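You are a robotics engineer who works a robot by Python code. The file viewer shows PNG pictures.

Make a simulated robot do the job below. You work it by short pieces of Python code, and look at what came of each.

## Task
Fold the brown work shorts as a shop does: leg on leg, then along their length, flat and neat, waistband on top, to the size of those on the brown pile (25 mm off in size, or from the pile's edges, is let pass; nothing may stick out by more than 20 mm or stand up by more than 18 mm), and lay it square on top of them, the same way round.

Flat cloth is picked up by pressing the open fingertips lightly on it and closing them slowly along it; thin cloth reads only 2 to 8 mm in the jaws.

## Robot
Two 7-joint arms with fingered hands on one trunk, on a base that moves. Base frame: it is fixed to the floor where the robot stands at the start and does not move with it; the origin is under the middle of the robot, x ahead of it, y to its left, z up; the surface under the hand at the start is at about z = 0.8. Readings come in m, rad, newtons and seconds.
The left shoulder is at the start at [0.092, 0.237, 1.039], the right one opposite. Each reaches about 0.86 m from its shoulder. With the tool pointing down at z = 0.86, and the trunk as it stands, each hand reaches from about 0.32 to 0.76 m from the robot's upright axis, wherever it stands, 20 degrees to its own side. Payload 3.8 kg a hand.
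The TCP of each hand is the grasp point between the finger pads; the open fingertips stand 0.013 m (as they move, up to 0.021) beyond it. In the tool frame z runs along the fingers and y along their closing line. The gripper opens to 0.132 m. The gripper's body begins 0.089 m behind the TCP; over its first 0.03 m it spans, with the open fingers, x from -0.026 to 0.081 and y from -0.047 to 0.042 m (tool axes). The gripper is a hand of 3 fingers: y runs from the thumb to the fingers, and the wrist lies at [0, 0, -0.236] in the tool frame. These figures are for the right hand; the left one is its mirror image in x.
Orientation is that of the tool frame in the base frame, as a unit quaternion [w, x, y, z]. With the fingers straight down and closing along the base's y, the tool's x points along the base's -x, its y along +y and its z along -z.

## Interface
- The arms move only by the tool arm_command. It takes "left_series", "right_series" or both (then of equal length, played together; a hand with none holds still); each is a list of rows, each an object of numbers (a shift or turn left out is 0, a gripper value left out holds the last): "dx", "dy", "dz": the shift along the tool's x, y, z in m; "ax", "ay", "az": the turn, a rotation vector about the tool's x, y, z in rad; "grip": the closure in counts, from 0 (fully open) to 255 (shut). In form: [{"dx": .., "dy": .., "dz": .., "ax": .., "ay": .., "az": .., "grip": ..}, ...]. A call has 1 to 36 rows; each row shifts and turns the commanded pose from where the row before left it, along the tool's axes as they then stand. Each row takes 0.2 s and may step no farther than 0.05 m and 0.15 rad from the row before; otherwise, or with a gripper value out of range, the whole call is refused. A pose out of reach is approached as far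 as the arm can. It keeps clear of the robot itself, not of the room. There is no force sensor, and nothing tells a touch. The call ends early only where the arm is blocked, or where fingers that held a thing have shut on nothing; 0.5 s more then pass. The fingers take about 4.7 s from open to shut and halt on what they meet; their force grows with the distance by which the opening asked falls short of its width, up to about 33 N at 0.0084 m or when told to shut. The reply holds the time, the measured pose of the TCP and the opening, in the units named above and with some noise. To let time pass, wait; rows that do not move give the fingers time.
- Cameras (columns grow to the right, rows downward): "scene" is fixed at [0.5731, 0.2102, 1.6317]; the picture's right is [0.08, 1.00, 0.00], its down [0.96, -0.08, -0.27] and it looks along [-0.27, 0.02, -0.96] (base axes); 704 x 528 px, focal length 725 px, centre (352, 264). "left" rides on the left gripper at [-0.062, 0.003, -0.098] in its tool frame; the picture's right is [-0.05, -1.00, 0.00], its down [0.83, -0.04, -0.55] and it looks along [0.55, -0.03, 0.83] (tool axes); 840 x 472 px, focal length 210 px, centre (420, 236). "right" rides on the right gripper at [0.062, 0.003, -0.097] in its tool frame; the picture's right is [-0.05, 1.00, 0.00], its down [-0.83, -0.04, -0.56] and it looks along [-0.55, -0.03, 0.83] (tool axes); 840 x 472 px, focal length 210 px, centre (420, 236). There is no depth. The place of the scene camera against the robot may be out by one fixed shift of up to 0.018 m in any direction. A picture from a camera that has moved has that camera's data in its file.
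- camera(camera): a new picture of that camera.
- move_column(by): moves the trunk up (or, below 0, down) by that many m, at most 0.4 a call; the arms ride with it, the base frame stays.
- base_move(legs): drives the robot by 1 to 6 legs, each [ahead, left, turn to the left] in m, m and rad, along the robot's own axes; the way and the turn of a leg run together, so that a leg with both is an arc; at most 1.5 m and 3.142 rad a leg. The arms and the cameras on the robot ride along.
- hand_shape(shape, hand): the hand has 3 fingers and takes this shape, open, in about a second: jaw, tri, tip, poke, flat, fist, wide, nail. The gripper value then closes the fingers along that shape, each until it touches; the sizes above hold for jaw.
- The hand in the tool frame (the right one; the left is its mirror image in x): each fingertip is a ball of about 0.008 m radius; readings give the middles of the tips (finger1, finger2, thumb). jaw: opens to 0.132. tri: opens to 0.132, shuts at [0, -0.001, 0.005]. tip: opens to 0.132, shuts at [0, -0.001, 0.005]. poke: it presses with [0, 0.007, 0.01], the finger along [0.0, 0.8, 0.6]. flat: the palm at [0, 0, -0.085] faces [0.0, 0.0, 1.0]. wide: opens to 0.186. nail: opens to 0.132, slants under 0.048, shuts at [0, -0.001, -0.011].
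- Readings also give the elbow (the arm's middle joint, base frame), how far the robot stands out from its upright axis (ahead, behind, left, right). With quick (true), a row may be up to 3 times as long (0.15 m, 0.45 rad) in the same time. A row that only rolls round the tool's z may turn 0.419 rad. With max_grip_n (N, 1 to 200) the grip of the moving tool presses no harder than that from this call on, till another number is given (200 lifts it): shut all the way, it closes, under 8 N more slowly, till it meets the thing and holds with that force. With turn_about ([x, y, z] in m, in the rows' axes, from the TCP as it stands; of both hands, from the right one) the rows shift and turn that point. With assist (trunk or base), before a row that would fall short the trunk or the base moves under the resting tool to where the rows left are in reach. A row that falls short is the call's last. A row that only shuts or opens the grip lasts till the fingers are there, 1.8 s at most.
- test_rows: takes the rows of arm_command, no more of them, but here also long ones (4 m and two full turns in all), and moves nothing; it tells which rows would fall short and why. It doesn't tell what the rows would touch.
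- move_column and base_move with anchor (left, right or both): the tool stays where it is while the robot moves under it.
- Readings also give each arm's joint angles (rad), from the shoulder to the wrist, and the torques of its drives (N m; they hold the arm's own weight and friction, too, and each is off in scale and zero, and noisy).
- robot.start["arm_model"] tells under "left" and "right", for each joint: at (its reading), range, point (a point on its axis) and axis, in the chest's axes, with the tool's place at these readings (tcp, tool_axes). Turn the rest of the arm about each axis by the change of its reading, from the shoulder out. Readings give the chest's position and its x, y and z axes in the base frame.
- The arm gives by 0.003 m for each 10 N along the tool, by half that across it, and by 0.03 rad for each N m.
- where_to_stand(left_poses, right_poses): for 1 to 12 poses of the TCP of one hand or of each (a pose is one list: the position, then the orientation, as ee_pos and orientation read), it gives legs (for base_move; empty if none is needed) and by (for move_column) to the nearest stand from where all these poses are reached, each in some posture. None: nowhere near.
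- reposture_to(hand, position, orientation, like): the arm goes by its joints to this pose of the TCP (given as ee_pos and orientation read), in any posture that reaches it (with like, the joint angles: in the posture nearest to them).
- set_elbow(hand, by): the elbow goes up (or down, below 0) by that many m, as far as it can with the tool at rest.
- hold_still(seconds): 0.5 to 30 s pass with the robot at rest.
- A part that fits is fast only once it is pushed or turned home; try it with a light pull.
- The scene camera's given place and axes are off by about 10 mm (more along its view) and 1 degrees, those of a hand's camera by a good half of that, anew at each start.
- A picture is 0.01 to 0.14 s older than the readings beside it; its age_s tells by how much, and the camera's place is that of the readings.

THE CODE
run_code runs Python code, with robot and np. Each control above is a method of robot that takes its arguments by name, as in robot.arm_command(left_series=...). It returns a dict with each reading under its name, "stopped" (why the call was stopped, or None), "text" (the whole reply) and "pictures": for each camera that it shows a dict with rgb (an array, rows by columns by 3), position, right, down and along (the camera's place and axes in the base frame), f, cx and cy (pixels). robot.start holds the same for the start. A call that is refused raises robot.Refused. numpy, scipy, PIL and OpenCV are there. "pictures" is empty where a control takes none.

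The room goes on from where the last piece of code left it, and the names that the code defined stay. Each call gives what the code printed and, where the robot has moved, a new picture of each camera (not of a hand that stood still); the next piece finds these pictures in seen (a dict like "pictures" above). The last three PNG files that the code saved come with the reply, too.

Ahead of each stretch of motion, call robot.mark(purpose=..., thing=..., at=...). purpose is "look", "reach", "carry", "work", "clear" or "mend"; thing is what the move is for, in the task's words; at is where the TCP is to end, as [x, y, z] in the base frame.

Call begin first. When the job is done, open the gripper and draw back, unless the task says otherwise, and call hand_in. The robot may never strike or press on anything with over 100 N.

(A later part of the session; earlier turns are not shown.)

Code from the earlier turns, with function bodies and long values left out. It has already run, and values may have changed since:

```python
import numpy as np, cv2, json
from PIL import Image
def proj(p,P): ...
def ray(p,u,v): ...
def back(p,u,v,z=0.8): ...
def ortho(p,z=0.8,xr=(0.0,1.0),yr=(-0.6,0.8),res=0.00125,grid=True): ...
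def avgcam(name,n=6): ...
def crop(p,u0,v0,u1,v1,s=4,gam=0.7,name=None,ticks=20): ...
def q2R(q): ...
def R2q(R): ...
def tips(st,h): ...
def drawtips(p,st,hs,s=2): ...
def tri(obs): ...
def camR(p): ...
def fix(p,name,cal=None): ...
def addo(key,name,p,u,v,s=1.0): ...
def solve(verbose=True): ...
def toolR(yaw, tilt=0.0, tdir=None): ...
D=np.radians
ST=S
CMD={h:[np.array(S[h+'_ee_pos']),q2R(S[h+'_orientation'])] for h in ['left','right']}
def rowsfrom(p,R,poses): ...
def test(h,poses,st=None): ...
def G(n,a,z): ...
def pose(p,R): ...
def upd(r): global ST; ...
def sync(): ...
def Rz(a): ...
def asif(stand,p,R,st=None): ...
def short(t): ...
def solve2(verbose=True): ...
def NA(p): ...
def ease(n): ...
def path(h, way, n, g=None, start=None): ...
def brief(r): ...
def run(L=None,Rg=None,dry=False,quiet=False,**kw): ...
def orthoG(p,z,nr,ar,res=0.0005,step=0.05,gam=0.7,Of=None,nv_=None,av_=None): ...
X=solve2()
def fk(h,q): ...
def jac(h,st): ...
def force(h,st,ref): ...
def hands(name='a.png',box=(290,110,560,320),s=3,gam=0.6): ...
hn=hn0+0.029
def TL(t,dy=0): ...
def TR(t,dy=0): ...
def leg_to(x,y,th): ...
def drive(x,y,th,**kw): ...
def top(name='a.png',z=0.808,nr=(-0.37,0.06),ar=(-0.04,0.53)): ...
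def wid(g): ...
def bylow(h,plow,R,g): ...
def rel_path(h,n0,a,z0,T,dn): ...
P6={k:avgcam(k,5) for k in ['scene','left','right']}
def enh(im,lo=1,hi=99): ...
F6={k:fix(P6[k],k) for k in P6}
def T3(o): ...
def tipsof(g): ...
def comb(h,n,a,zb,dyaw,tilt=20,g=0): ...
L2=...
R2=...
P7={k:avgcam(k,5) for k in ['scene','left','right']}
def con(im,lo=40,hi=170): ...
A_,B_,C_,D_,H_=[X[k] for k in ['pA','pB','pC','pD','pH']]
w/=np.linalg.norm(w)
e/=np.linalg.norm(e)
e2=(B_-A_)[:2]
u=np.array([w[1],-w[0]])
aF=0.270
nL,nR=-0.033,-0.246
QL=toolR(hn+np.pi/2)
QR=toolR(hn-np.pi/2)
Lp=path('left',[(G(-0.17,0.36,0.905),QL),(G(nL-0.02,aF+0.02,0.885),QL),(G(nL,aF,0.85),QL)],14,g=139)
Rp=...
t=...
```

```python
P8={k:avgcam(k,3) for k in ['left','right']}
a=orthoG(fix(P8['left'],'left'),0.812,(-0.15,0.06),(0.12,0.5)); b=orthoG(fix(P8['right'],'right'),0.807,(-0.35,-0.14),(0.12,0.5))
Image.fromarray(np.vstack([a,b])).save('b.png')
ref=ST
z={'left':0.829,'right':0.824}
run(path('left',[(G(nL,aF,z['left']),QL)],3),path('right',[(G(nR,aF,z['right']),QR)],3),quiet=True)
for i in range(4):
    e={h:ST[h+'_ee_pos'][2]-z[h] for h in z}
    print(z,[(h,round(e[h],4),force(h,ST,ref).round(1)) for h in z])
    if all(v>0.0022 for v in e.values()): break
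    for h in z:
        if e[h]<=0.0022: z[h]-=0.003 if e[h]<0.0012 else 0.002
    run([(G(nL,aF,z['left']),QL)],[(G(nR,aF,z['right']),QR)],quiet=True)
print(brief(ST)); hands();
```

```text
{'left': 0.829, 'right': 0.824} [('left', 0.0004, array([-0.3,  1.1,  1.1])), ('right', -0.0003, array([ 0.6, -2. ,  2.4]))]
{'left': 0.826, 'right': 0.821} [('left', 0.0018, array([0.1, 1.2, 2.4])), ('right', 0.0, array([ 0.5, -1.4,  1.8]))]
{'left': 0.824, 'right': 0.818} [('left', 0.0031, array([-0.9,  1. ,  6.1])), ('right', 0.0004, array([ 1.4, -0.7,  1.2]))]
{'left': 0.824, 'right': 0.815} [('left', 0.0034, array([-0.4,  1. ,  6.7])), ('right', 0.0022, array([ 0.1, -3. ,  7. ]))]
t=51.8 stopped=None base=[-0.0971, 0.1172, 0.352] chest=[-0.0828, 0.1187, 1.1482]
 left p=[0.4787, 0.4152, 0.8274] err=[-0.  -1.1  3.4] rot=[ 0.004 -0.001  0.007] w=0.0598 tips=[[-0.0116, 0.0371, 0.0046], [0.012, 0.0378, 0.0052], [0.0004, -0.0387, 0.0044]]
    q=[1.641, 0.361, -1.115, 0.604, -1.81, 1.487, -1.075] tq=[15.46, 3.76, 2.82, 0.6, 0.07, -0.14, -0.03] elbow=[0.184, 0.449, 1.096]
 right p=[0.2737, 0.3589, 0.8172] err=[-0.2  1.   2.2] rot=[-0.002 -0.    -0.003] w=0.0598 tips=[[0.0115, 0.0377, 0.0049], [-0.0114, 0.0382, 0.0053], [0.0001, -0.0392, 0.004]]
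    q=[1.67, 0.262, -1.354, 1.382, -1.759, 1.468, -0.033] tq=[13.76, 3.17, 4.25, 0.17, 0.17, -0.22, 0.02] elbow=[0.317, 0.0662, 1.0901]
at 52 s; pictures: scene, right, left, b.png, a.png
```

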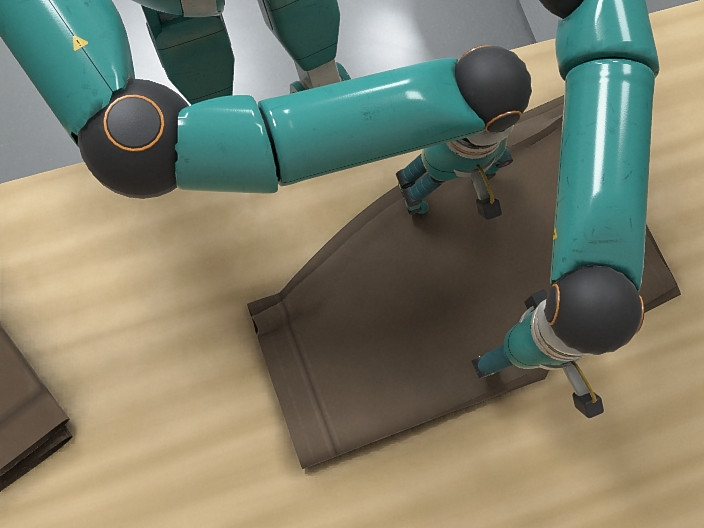

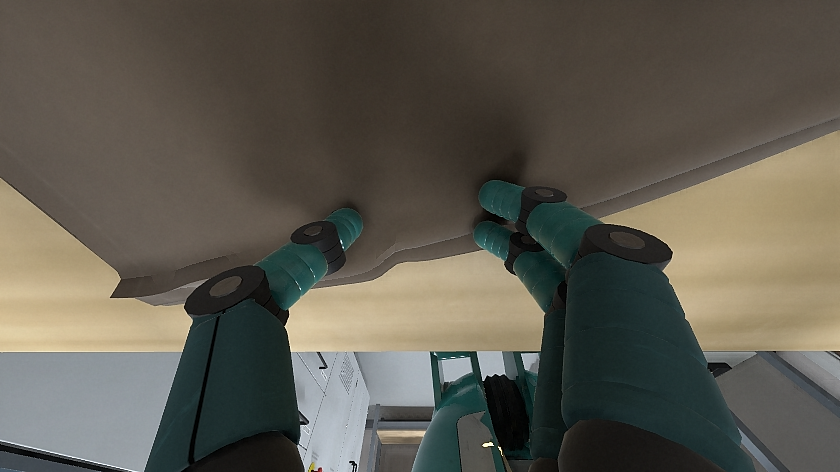

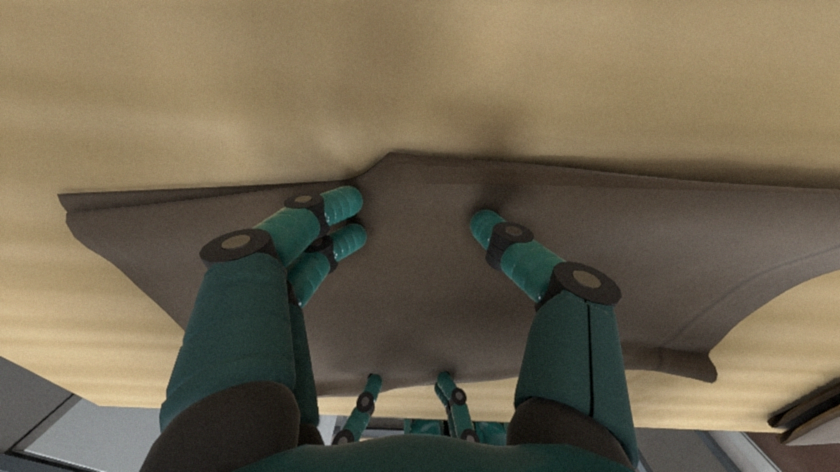

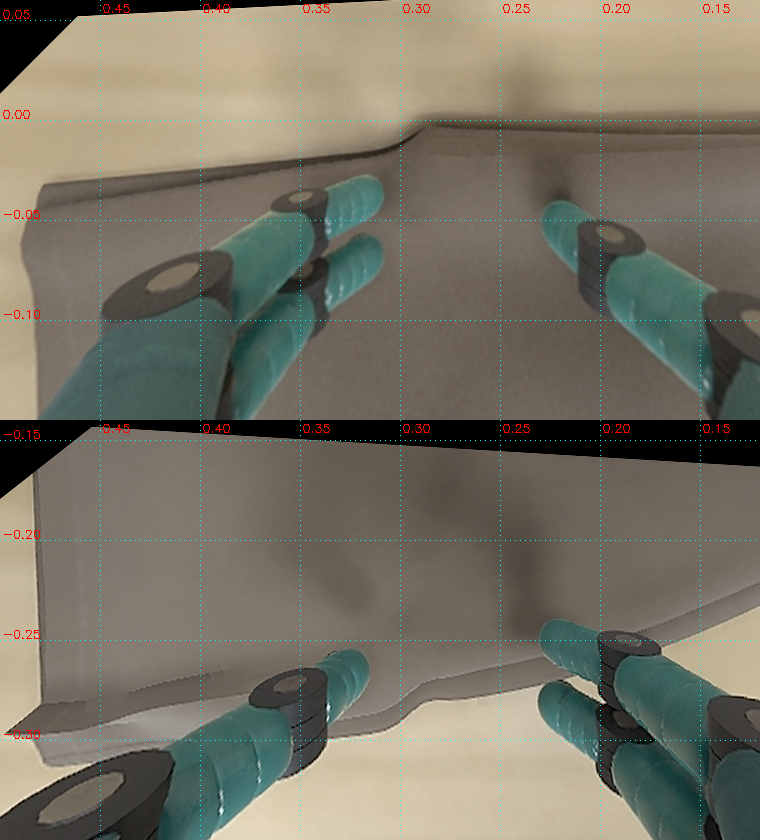

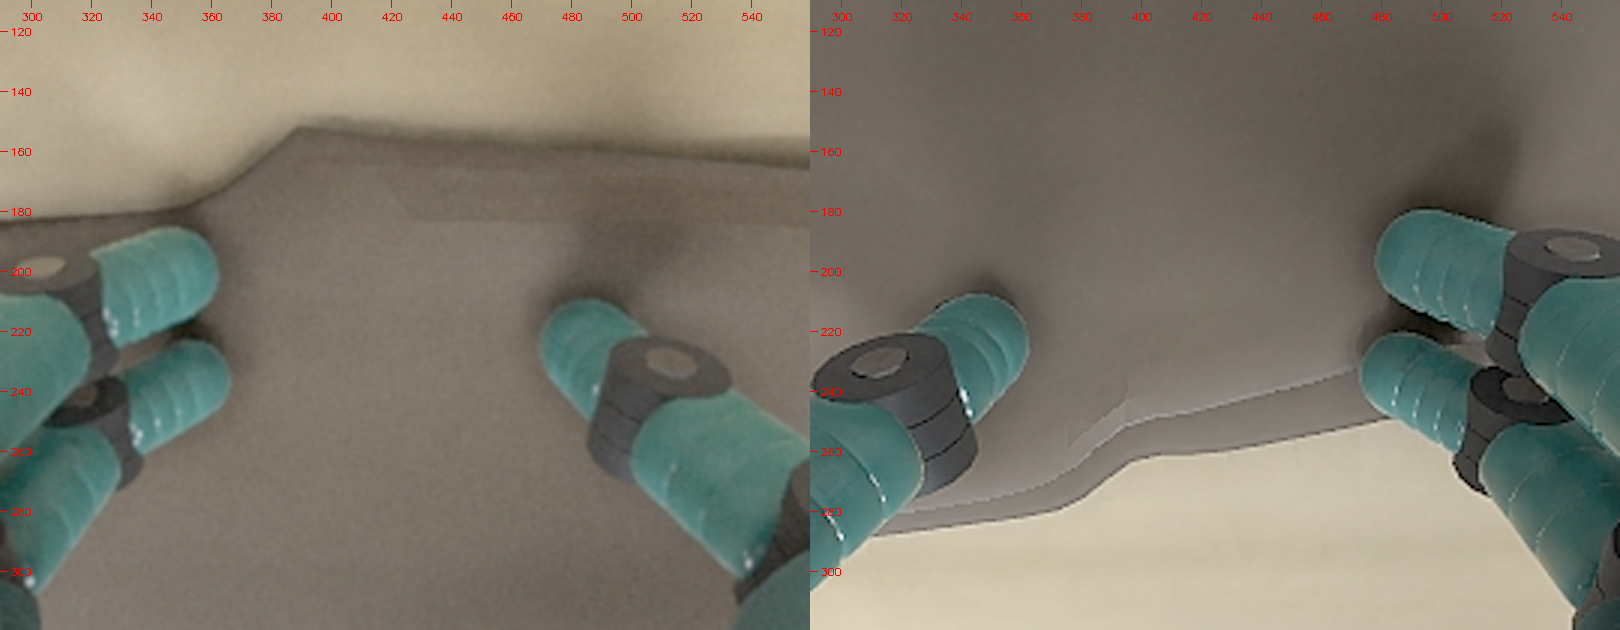

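```python
robot.mark(purpose='work',thing='pinch the shorts at the line of the second fold',at=G(nL,aF,0.825).tolist())
gs=[147,155,163,171,179,187,195]
run([(G(nL,aF,0.824),QL,g) for g in gs],[(G(nR,aF,0.8148),QR,g) for g in gs]); hands(); top('b.png');
```

```text
t=55.5 stopped=None base=[-0.0971, 0.1172, 0.352] chest=[-0.0823, 0.1191, 1.148]
 left p=[0.4784, 0.4154, 0.8257] err=[-0.3 -0.9  1.7] rot=[-0.002 -0.     0.007] w=0.0199 tips=[[-0.0114, 0.0137, 0.0025], [0.0112, 0.0117, 0.0022], [-0.0003, -0.0102, 0.0003]]
    q=[1.635, 0.365, -1.114, 0.609, -1.81, 1.484, -1.073] tq=[17.88, 4.93, 3.82, 0.94, 0.04, -0.13, -0.04] elbow=[0.1829, 0.45, 1.0939]
 right p=[0.274, 0.3586, 0.816] err=[0.1 0.7 1.2] rot=[-0.002 -0.002 -0.003] w=0.0196 tips=[[0.0122, 0.012, 0.0031], [-0.0123, 0.0121, 0.0027], [-0.0002, -0.0106, 0.0003]]
    q=[1.67, 0.264, -1.356, 1.386, -1.761, 1.466, -0.031] tq=[14.18, 3.77, 5.3, 0.48, 0.26, -0.06, 0.06] elbow=[0.3171, 0.0661, 1.089]
at 56 s; pictures: scene, right, left, a.png, b.png
```

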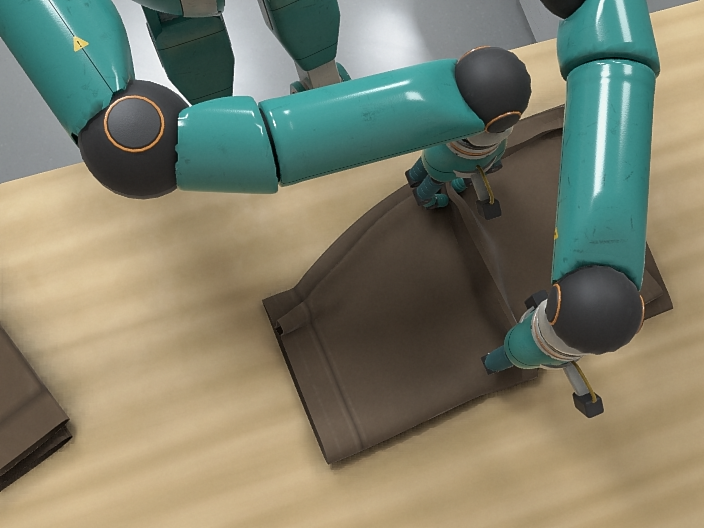

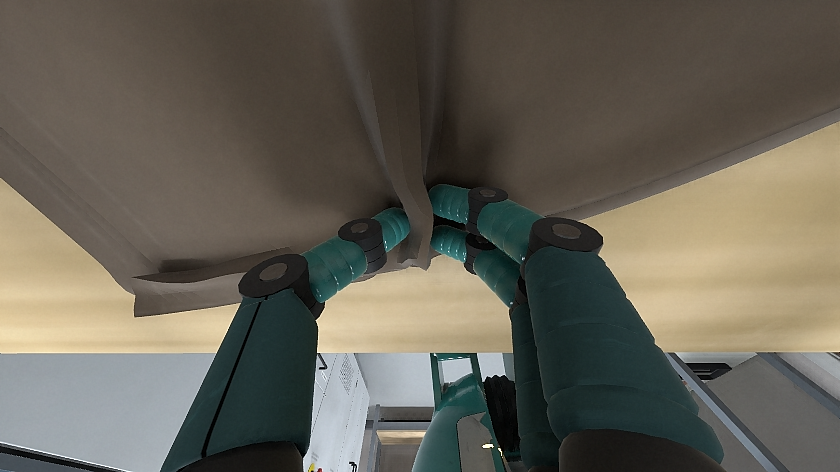

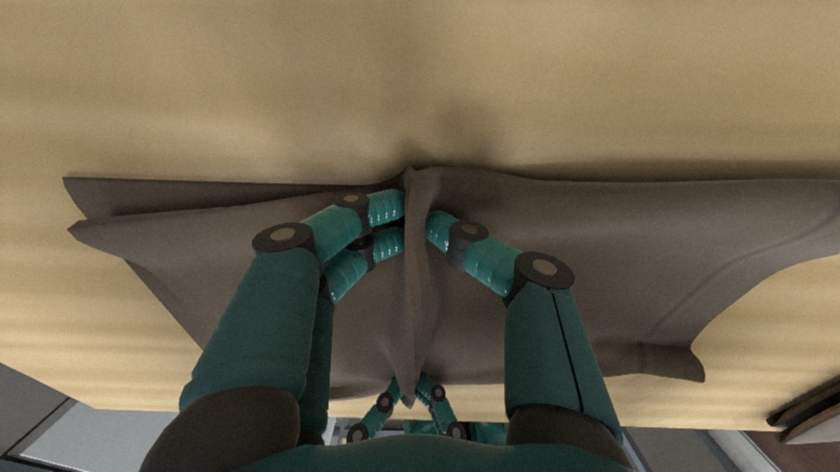

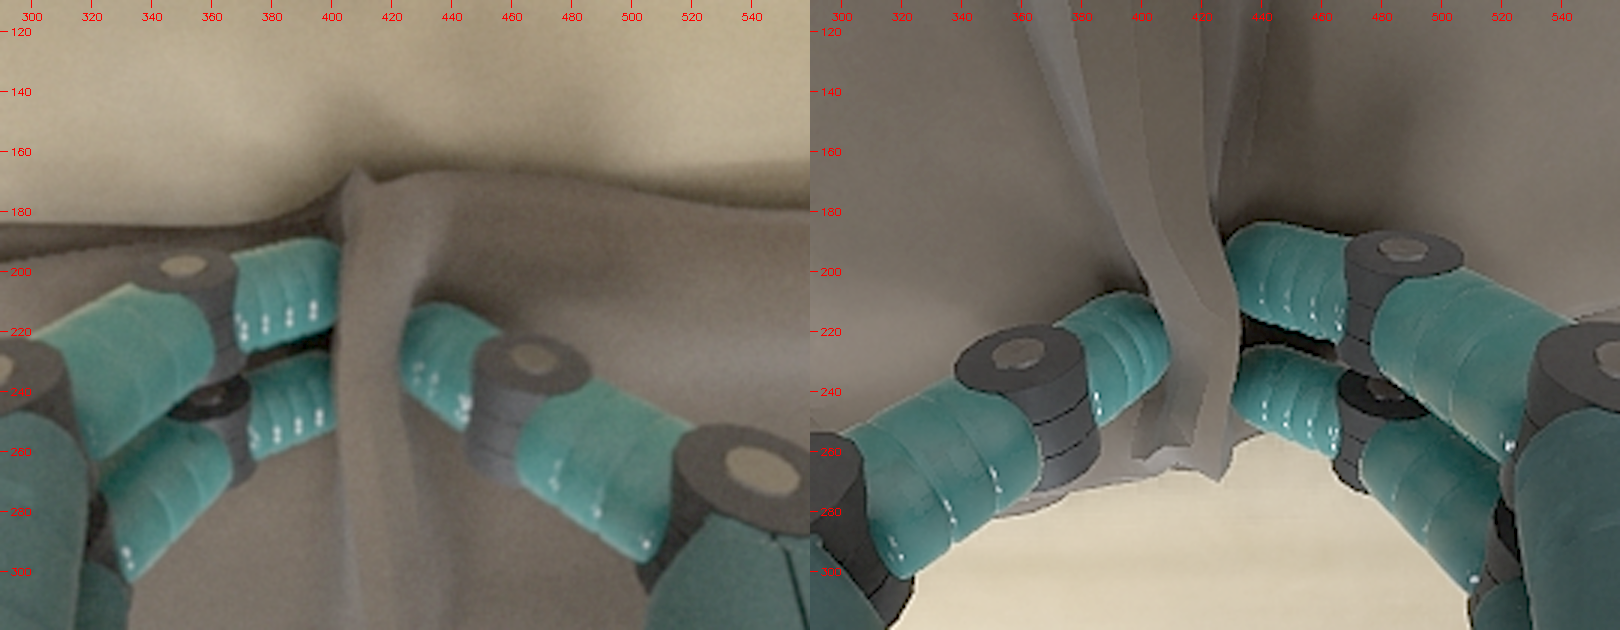

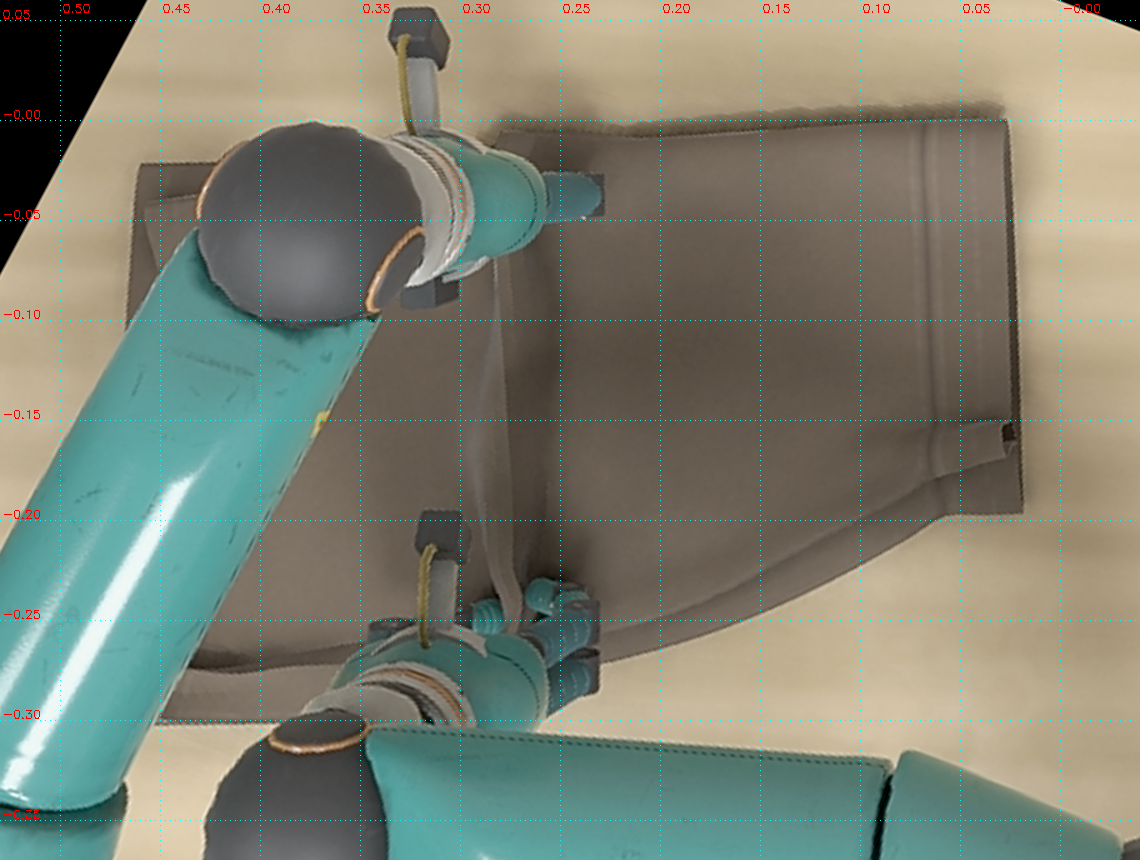

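```python
Lp=[(G(nL,aF,0.8235),QL,255)]*3; Rp=[(G(nR,aF,0.814),QR,255)]*3
run(Lp,Rp)
robot.mark(purpose='work',thing='fold the shorts along their length by lifting them at the fold line',at=G(nL,aF,1.1).tolist())
run(path('left',[(G(nL,aF,0.915),QL)],8),path('right',[(G(nR,aF,0.908),QR)],8)); hands(); top('b.png');
```

```text
t=56.7 stopped=None base=[-0.097, 0.1172, 0.352] chest=[-0.0826, 0.1188, 1.1481]
 left p=[0.4783, 0.4156, 0.8257] err=[-0.4 -0.7  2.2] rot=[-0.002 -0.002  0.007] w=0.0143 tips=[[-0.0125, 0.0099, 0.0028], [0.0124, 0.0102, 0.0028], [-0.0008, -0.0087, 0.001]]
    q=[1.635, 0.365, -1.114, 0.607, -1.81, 1.484, -1.075] tq=[17.07, 4.54, 3.28, 1.41, 0.14, -0.12, 0.01] elbow=[0.1829, 0.45, 1.0939]
 right p=[0.2739, 0.3583, 0.8168] err=[-0.   0.4  2.8] rot=[-0.004 -0.003 -0.003] w=0.0136 tips=[[0.0118, 0.0107, 0.0032], [-0.0117, 0.0095, 0.0024], [0.0004, -0.0064, 0.0005]]
    q=[1.67, 0.262, -1.356, 1.386, -1.759, 1.468, -0.031] tq=[13.58, 3.33, 4.73, 1.04, 0.17, -0.46, 0.16] elbow=[0.317, 0.066, 1.0899]

t=59.2 stopped=None base=[-0.097, 0.1172, 0.352] chest=[-0.0817, 0.1193, 1.148]
 left p=[0.4785, 0.415, 0.9147] err=[-0.2 -1.3 -0.3] rot=[0.    0.    0.005] w=0.0129 tips=[[-0.0125, 0.0099, 0.0028], [0.0124, 0.0102, 0.0028], [-0.0008, -0.0087, 0.001]]
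    q=[1.745, 0.45, -1.087, 0.721, -1.758, 1.63, -1.018] tq=[19.93, 5.34, 4.71, 0.99, -0.13, -0.26, 0.0] elbow=[0.184, 0.467, 1.1389]
 right p=[0.2742, 0.3586, 0.9078] err=[ 0.3  0.7 -0.2] rot=[-0.004 -0.001 -0.003] w=0.0101 tips=[[0.0114, 0.0082, 0.0033], [-0.0117, 0.0071, 0.0033], [0.0004, -0.0064, 0.0005]]
    q=[1.801, 0.318, -1.251, 1.449, -1.637, 1.595, 0.0] tq=[15.87, 4.13, 5.9, 0.48, 0.49, -0.05, 0.03] elbow=[0.3258, 0.065, 1.1401]
at 59 s; pictures: scene, right, left, a.png, b.png
```

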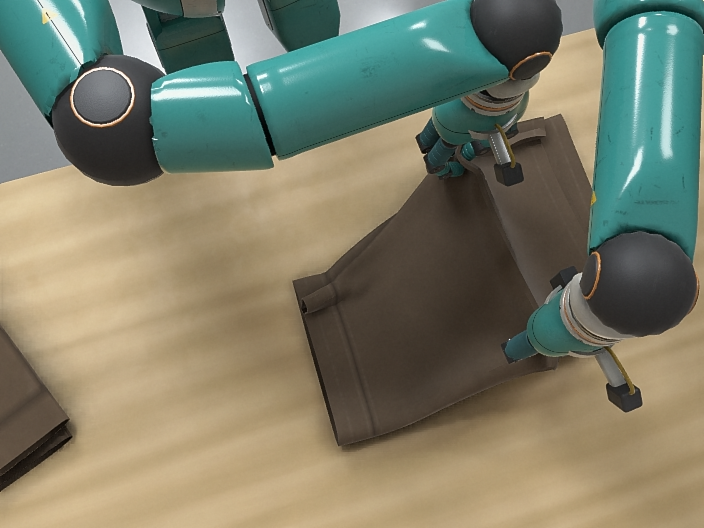

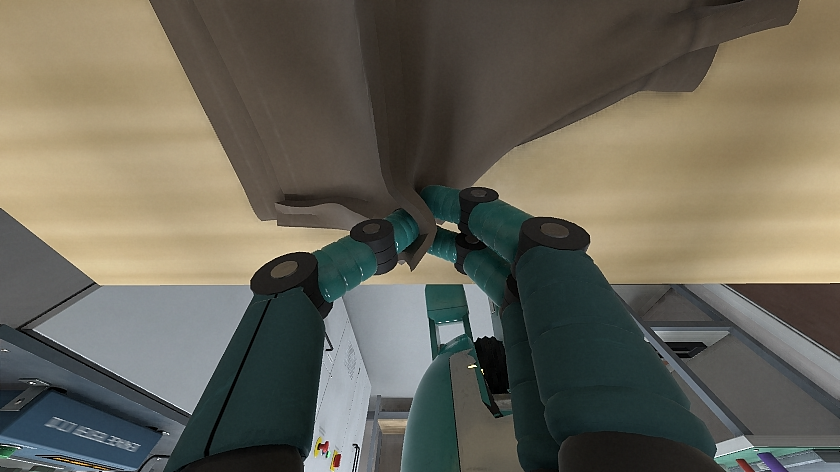

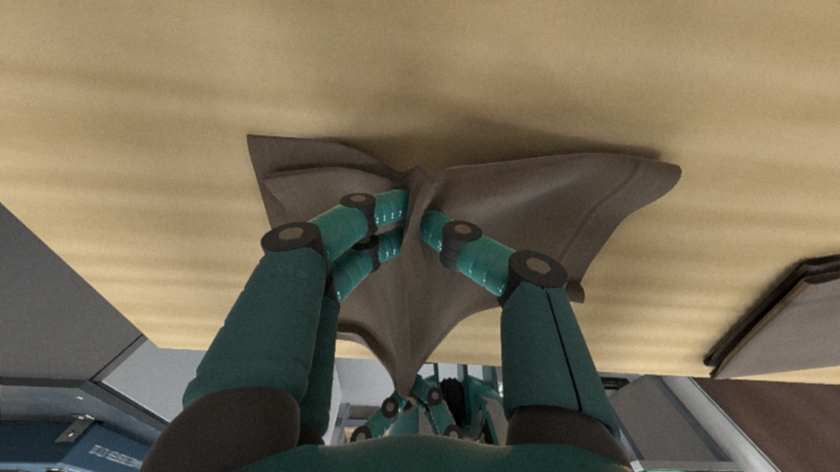

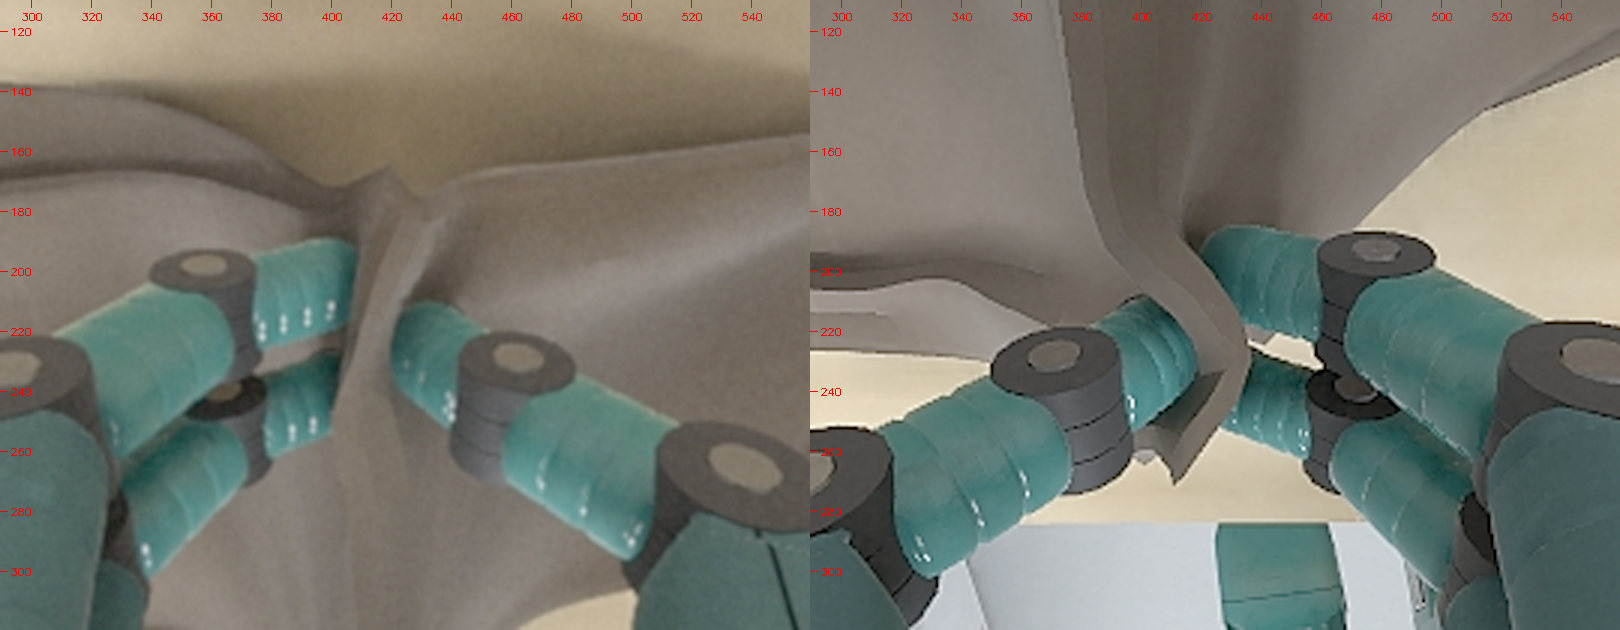

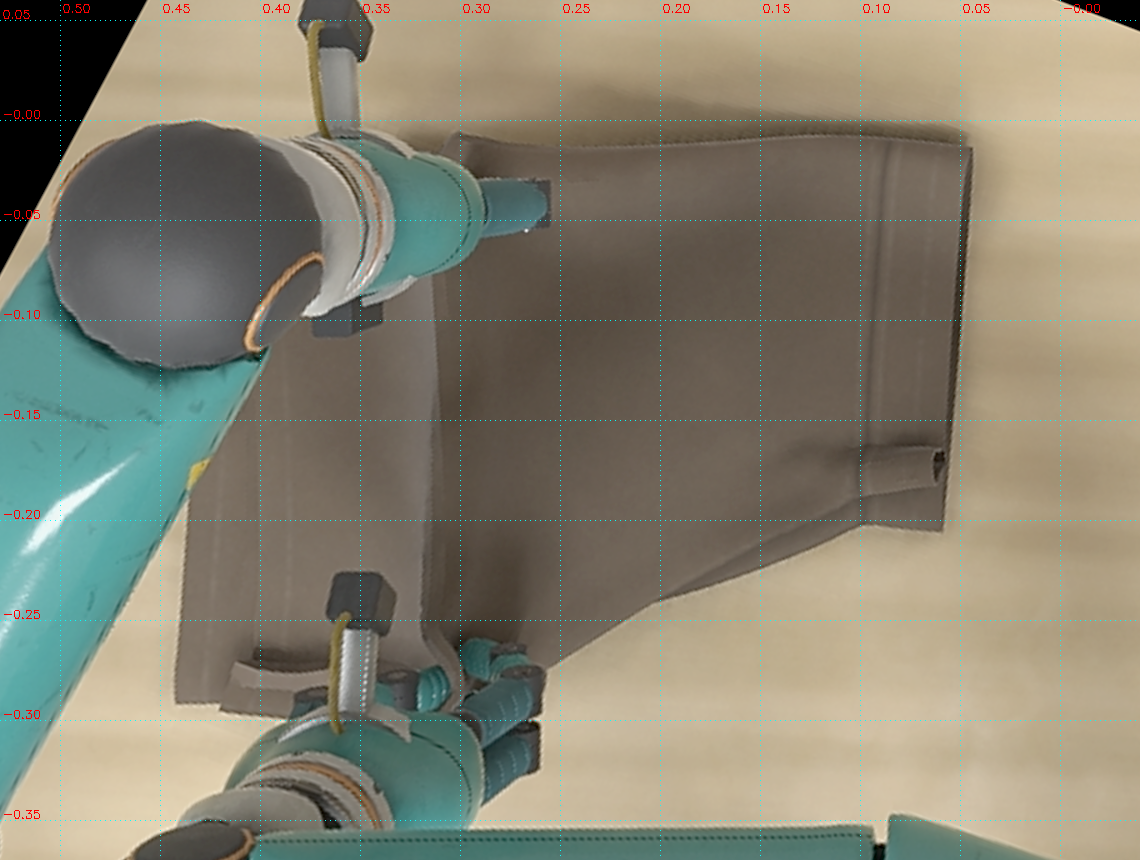

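```python
P9={k:avgcam(k,5) for k in ['scene','left','right']}; S9=ST; F9={k:fix(P9[k],k) for k in P9}
Image.fromarray(con(np.vstack([crop(P9['right'],130,100,480,290,4,1),crop(P9['right'],470,0,820,190,4,1)]),20,150)).save('a.png')
Image.fromarray(con(np.vstack([crop(P9['left'],230,110,510,260,5,1),crop(P9['left'],280,280,560,430,5,1)]),20,150)).save('b.png')
Image.fromarray(con(np.hstack([crop(P9['scene'],280,200,400,340,6,1),crop(P9['scene'],480,90,600,230,6,1)]),20,150)).save('c.png')
```

```text
at 59 s; pictures: a.png, b.png, c.png
```

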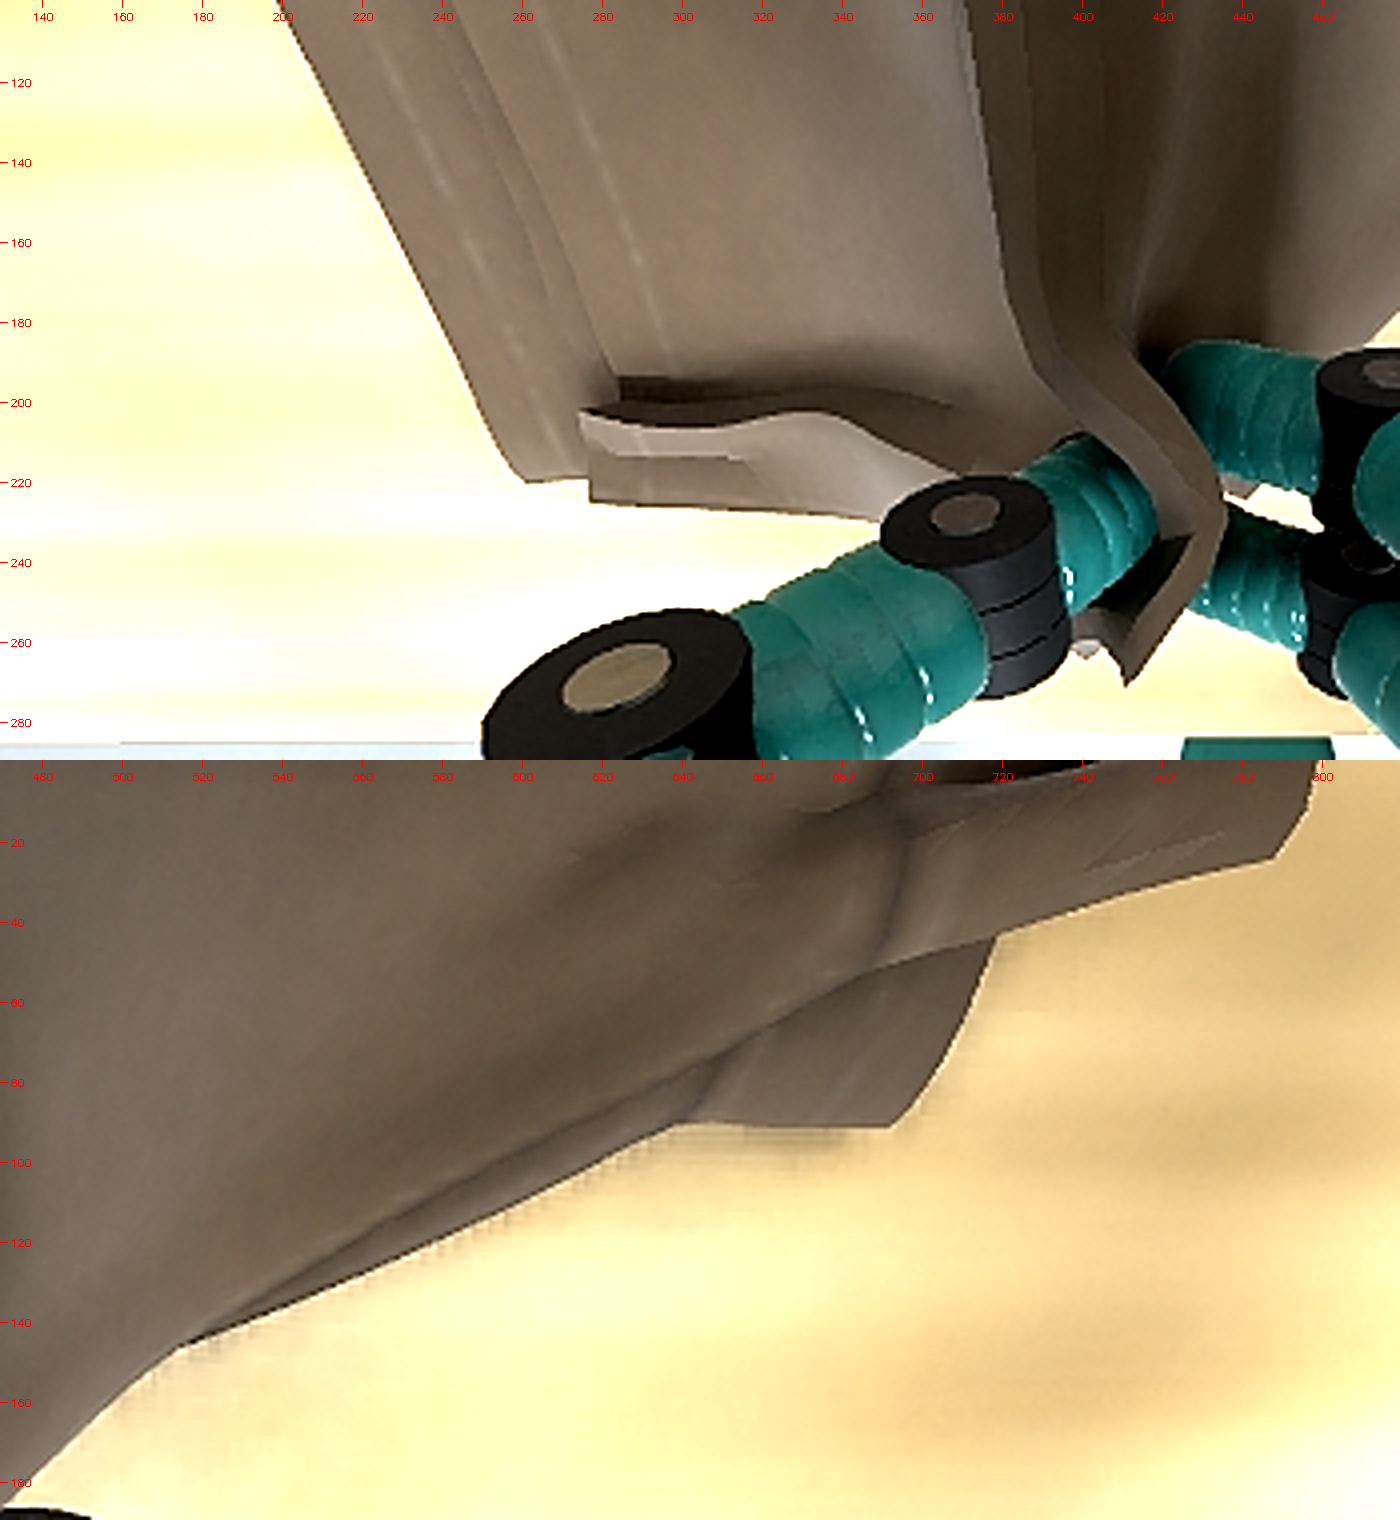

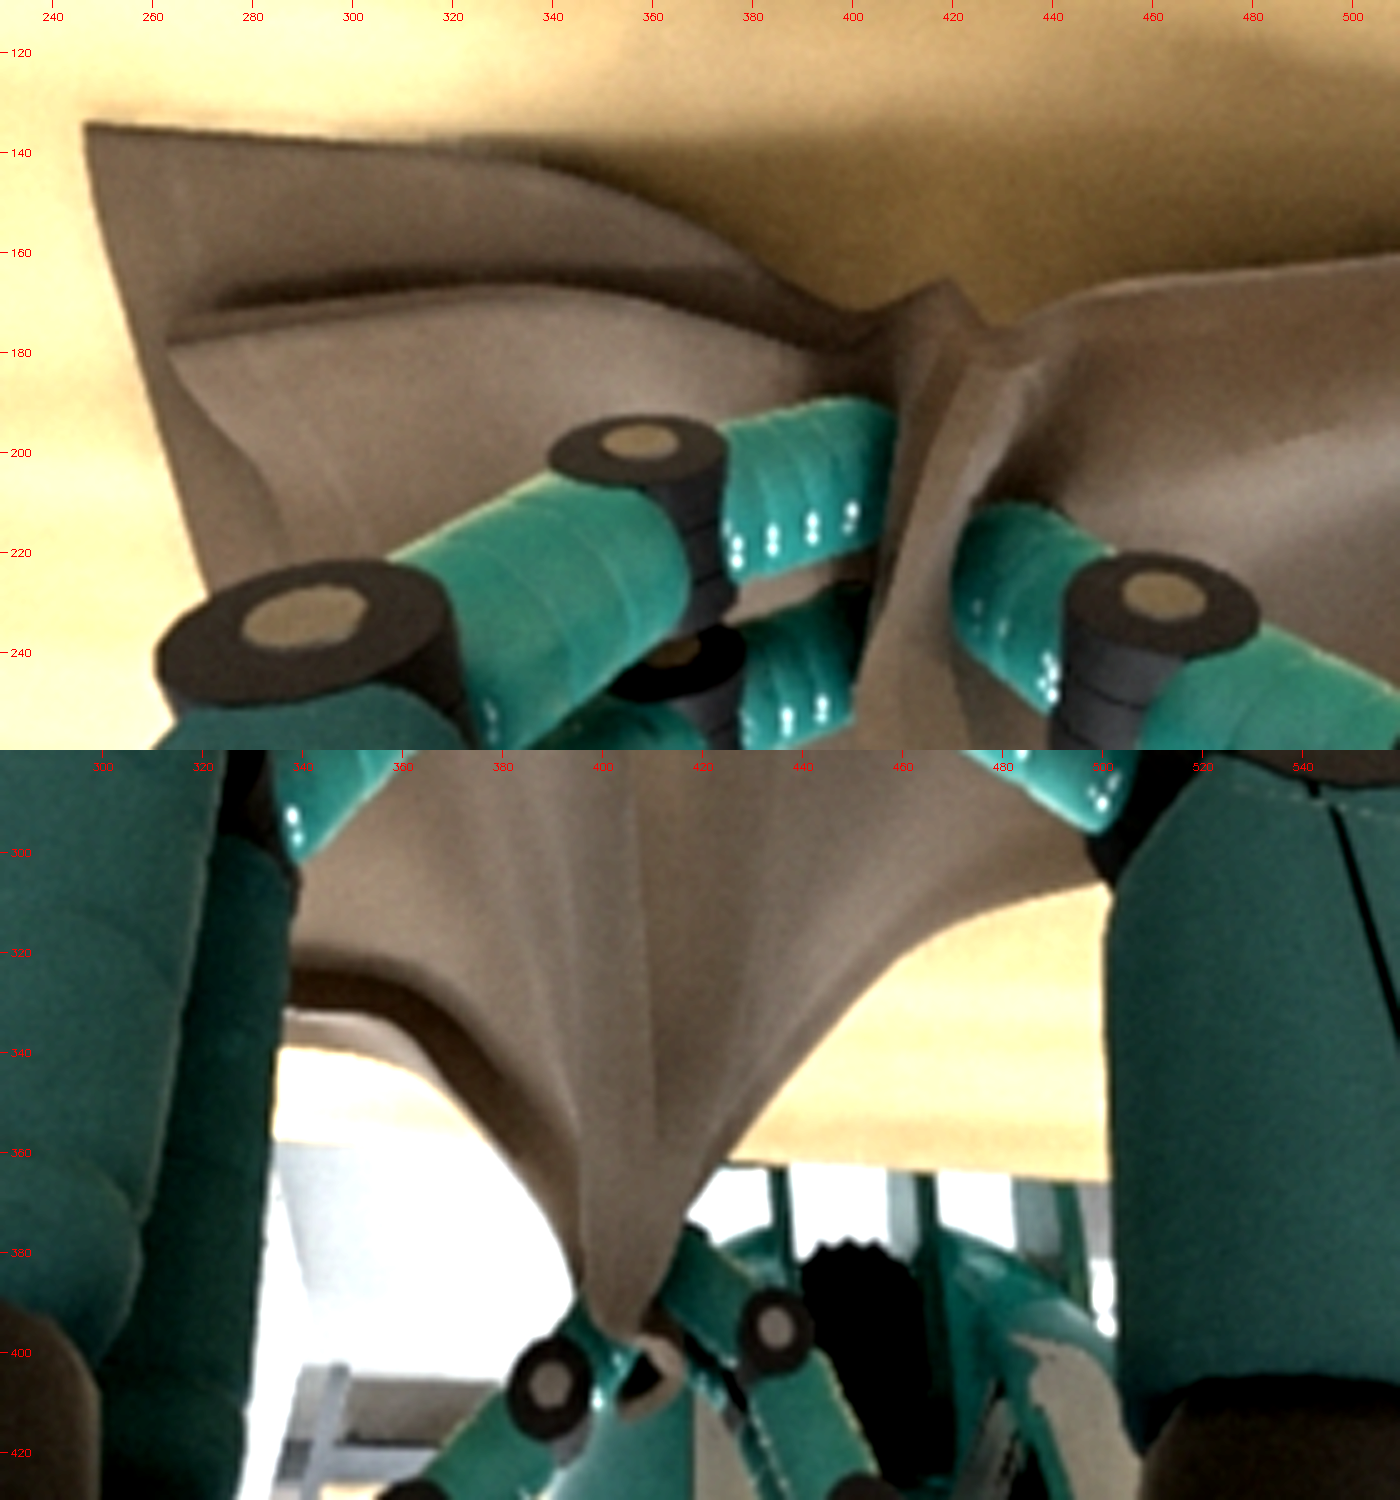

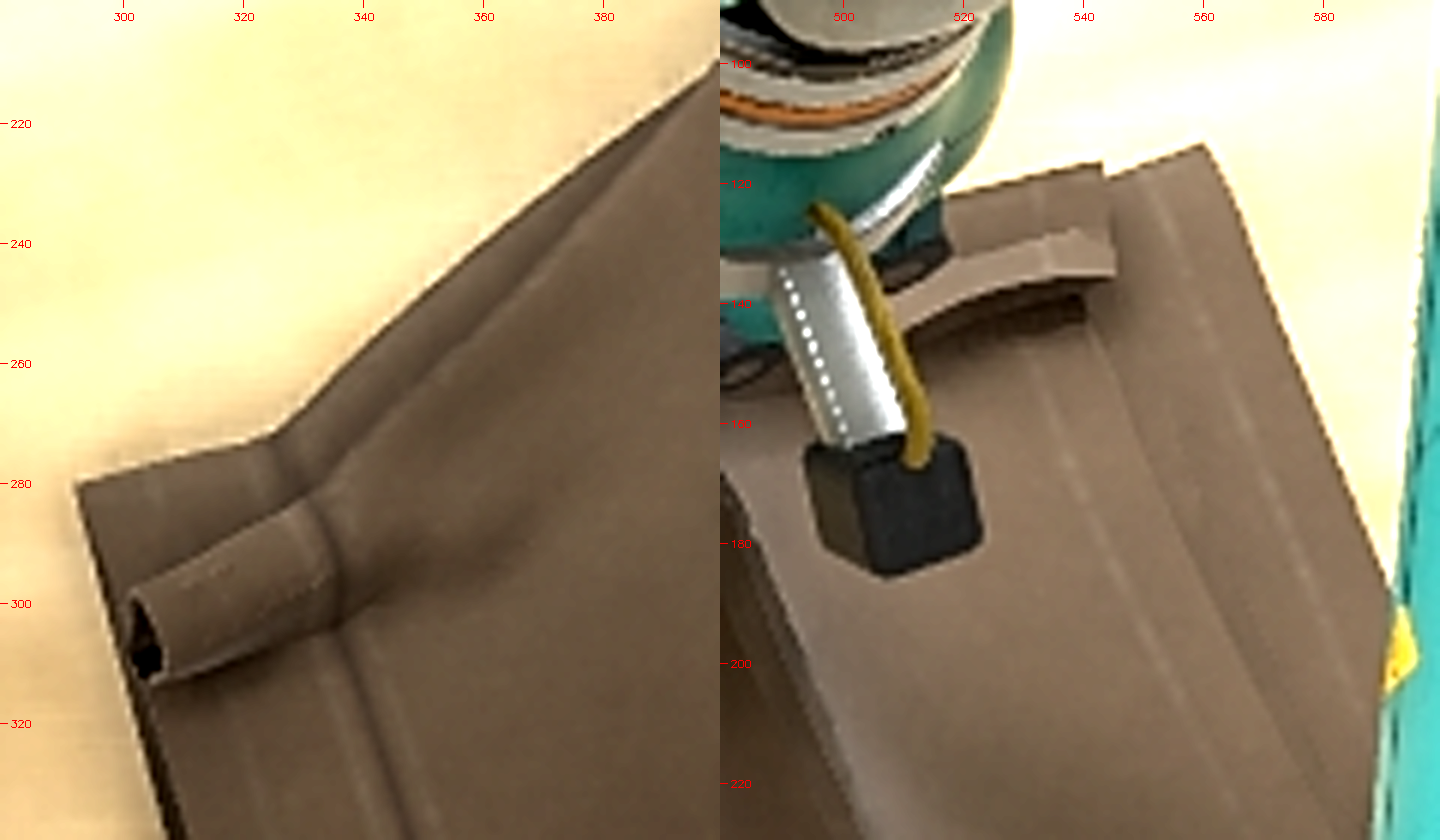

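```python
hw=D(34.5); wv=np.array([np.cos(hw),np.sin(hw),0]); uv_=np.array([wv[1],-wv[0],0]); PD=np.r_[X['pD'][:2],0]
def W(w,u,z): return PD+w*wv+u*uv_+[0,0,z]
def WU(p): return np.round([(p-PD)@wv,(p-PD)@uv_,p[2]],4)
for k in ['pA','pB','pC','pD','pH','pS']: print(k,WU(X[k]))
uL,uR=0.031,0.244
def UL(t,dy=0): return toolR(hw+np.pi+dy,D(t),hw+dy)
def UR(t,dy=0): return toolR(hw+dy,D(t),hw+dy)
def pair(c,yaw,tilt,z,sep=0.213):
    # c: middle of both hands, yaw: heading of the waist side
    w=np.array([np.cos(yaw),np.sin(yaw),0]); u=np.array([w[1],-w[0],0]); c=np.r_[c[:2],z]
    return (c-u*sep/2,toolR(yaw+np.pi,D(tilt),yaw)),(c+u*sep/2,toolR(yaw,D(tilt),yaw))
c0=G((nL+nR)/2,aF,0); y0=hn-np.pi/2; bh=ST['robot x, y, heading'][2]
for stand in [(-0.107,-0.411,D(22)),(-0.08,-0.42,D(22)),(-0.07,-0.43,D(26)),(-0.06,-0.45,D(22)),(-0.05,-0.46,D(28))]:
    cs,_=asif(stand,W(0.35,0.1375,0),np.eye(3)); y1=hw-stand[2]+bh
    pre=[pair(c0,y0,0,1.03),pair(c0*0.6+cs*0.4,(y0+y1)/2,15,1.10)]
    out=[]
    for i,(h,u,U) in enumerate([('left',uL,UL),('right',uR,UR)]):
        ps=[p[i] for p in pre]+[asif(stand,W(w,u,z),U(t)) for w,z,t in [(0.35,1.10,50),(0.28,1.01,47),(0.15,0.97,44),(0.02,0.86,42),(-0.04,0.87,30)]]
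        out.append(short(test(h,ps)))
    print(np.round(stand,2),'t,s',round(0.978*stand[0]+0.207*stand[1],3),round(-0.207*stand[0]+0.978*stand[1],3),out)
for nm,(u,v) in dict(r1=(467,142+190-106),).items(): pass
crop(P6['right'],0,240,240,472,5,0.7,name='a.png')
```

```text
pA [ 0.2655 -0.0042  0.83  ]
pB [0.261  0.1849 0.8336]
pC [-0.0033  0.2691  0.8362]
pD [0.     0.     0.8352]
pH [0.1789 0.3076 0.824 ]
pS [ 0.2219 -0.0021  0.8318]
[-0.11 -0.41  0.38] t,s -0.19 -0.38 ['left hand would fall short: row 2, 5, 6, 7 (row 2: the arm is stretched; short by 0.054 m and 0.489 rad; another posture of the arm reaches the last pose; with assist the', 'every row is in reach']
[-0.08 -0.42  0.38] t,s -0.165 -0.394 ['left hand would fall short: row 2, 5, 6, 7 (row 2: the arm is stretched; short by 0.009 m and 0.07 rad; another posture of the arm reaches the last pose; with assist the ', 'every row is in reach']
[-0.07 -0.43  0.45] t,s -0.157 -0.406 ['left hand would fall short: row 2, 5, 6, 7 (row 2: the arm is stretched; short by 0.029 m and 0.279 rad; another posture of the arm reaches the last pose; with assist the', 'every row is in reach']
[-0.06 -0.45  0.38] t,s -0.152 -0.428 ['left hand would fall short: row 5, 6, 7 (row 5: the arm would meet the other arm; short by 0.136 m and 0.052 rad; another posture of the arm reaches the last pose; with a', 'every row is in reach']
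[-0.05 -0.46  0.49] t,s -0.144 -0.44 ['left hand would fall short: row 2, 5, 6, 7 (row 2: the arm is stretched; short by 0.028 m and 0.244 rad; another posture of the arm reaches the last pose; with assist the', 'right hand would fall short: row 7 (row 7: joint 4 at its end (1 is at the shoulder); short by 0.005 m and 0.017 rad; another posture of the arm reaches the last pose; wi']
at 59 s; pictures: scene, a.png
```

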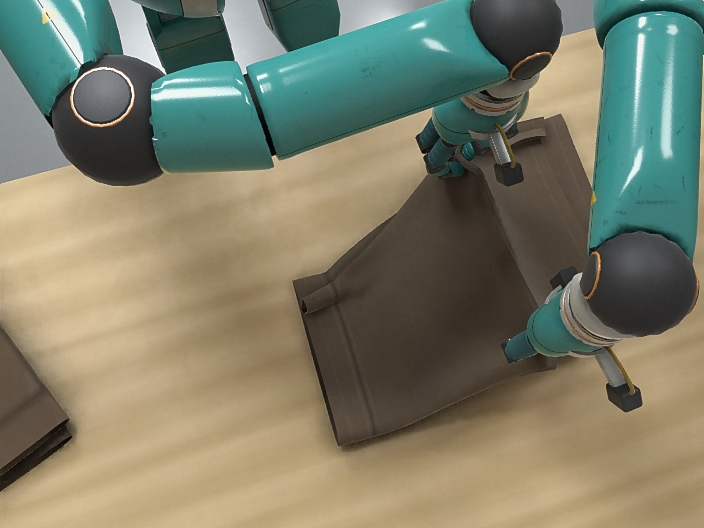

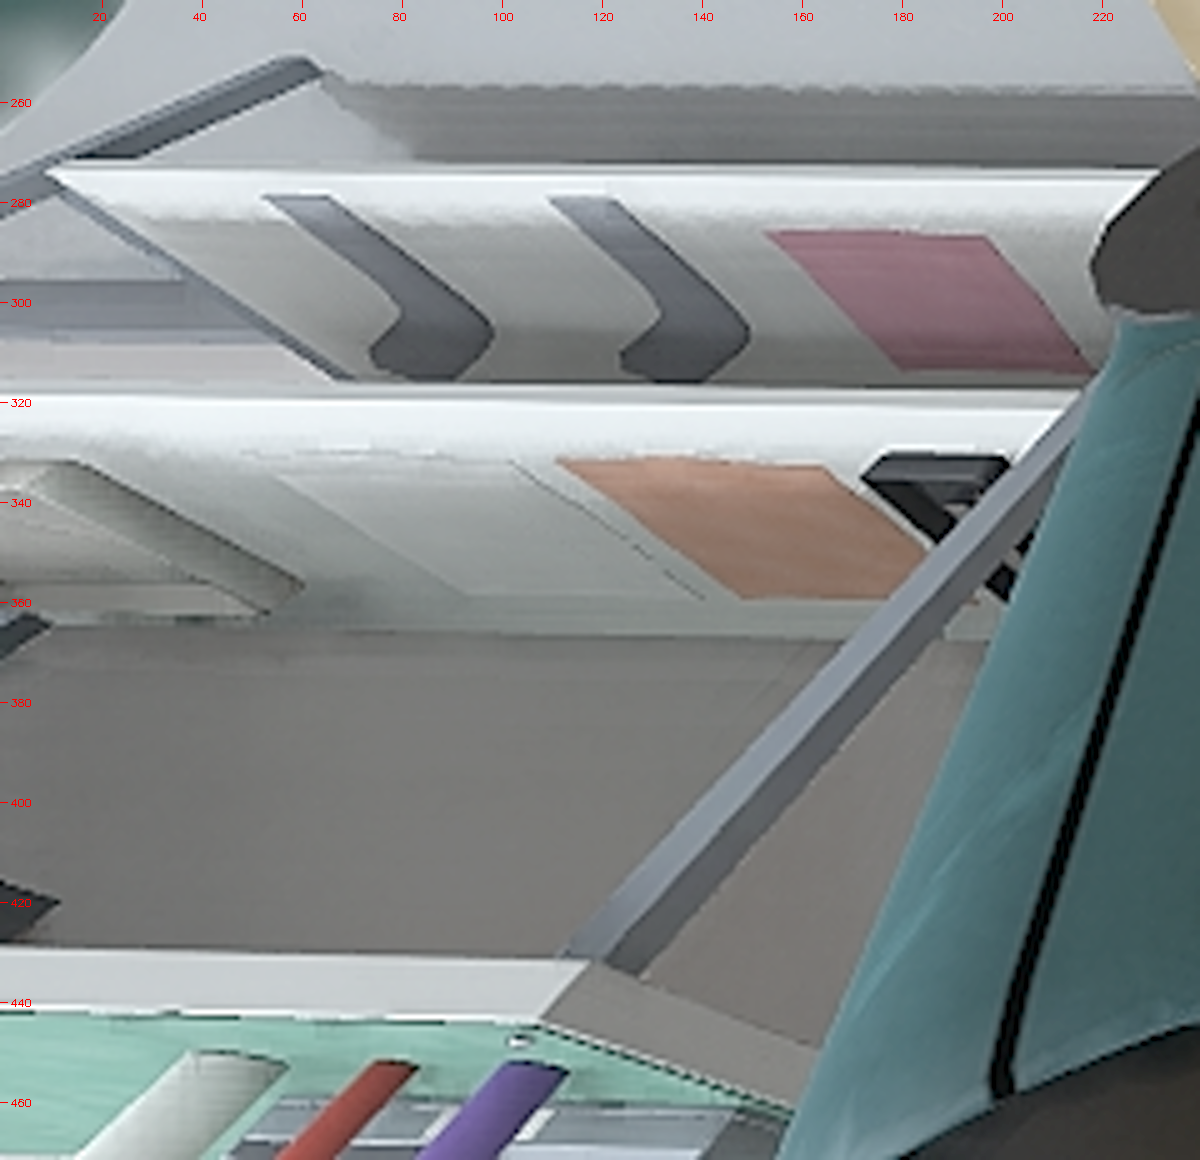

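```python
def test2(pl,pr):
    return robot.test_rows(left_series=rowsfrom(*CMD['left'],pl),right_series=rowsfrom(*CMD['right'],pr))['text']
def TS(p): return np.round([0.978*p[0]+0.207*p[1],-0.207*p[0]+0.978*p[1],p[2]],3)
print('bench corner',TS(tri([(F6['right'],107,444),(F9['right'],747,447)])[0]))
b=np.array(ST['robot x, y, heading'])
def BR(x,y): return np.r_[b[:2],0]+Rz(b[2])@np.array([x,y,0])
for stand in [(-0.107,-0.411,D(22)),(-0.08,-0.42,D(22)),(-0.07,-0.43,D(26)),(-0.06,-0.45,D(22)),(-0.08,-0.39,D(18))]:
    y1=hw-stand[2]+bh
    pre=[pair(c0,y0,0,1.03),pair(BR(0.54,0.06),y0+0.25*(y1-y0),8,1.10),pair(BR(0.58,0.0),y0+0.5*(y1-y0),20,1.10),pair(BR(0.66,-0.03),y0+0.8*(y1-y0),35,1.10)]
    ps=[[p[i] for p in pre]+[asif(stand,W(w,u,z),U(t)) for w,z,t in [(0.35,1.10,50),(0.28,1.01,47),(0.15,0.97,44),(0.02,0.86,42),(-0.04,0.87,30)]] for i,(u,U) in enumerate([(uL,UL),(uR,UR)])]
    print(np.round(stand,2),[l[:200] for l in test2(*ps).split('\n') if 'fingertips' not in l])
```

```text
bench corner [-0.547 -0.767  0.818]
[-0.11 -0.41  0.38] ['every row is in reach']
[-0.08 -0.42  0.38] ['every row is in reach']
[-0.07 -0.43  0.45] ['every row is in reach']
[-0.06 -0.45  0.38] ['every row is in reach']
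[-0.08 -0.39  0.31] ['every row is in reach']
at 59 s; pictures: scene
```

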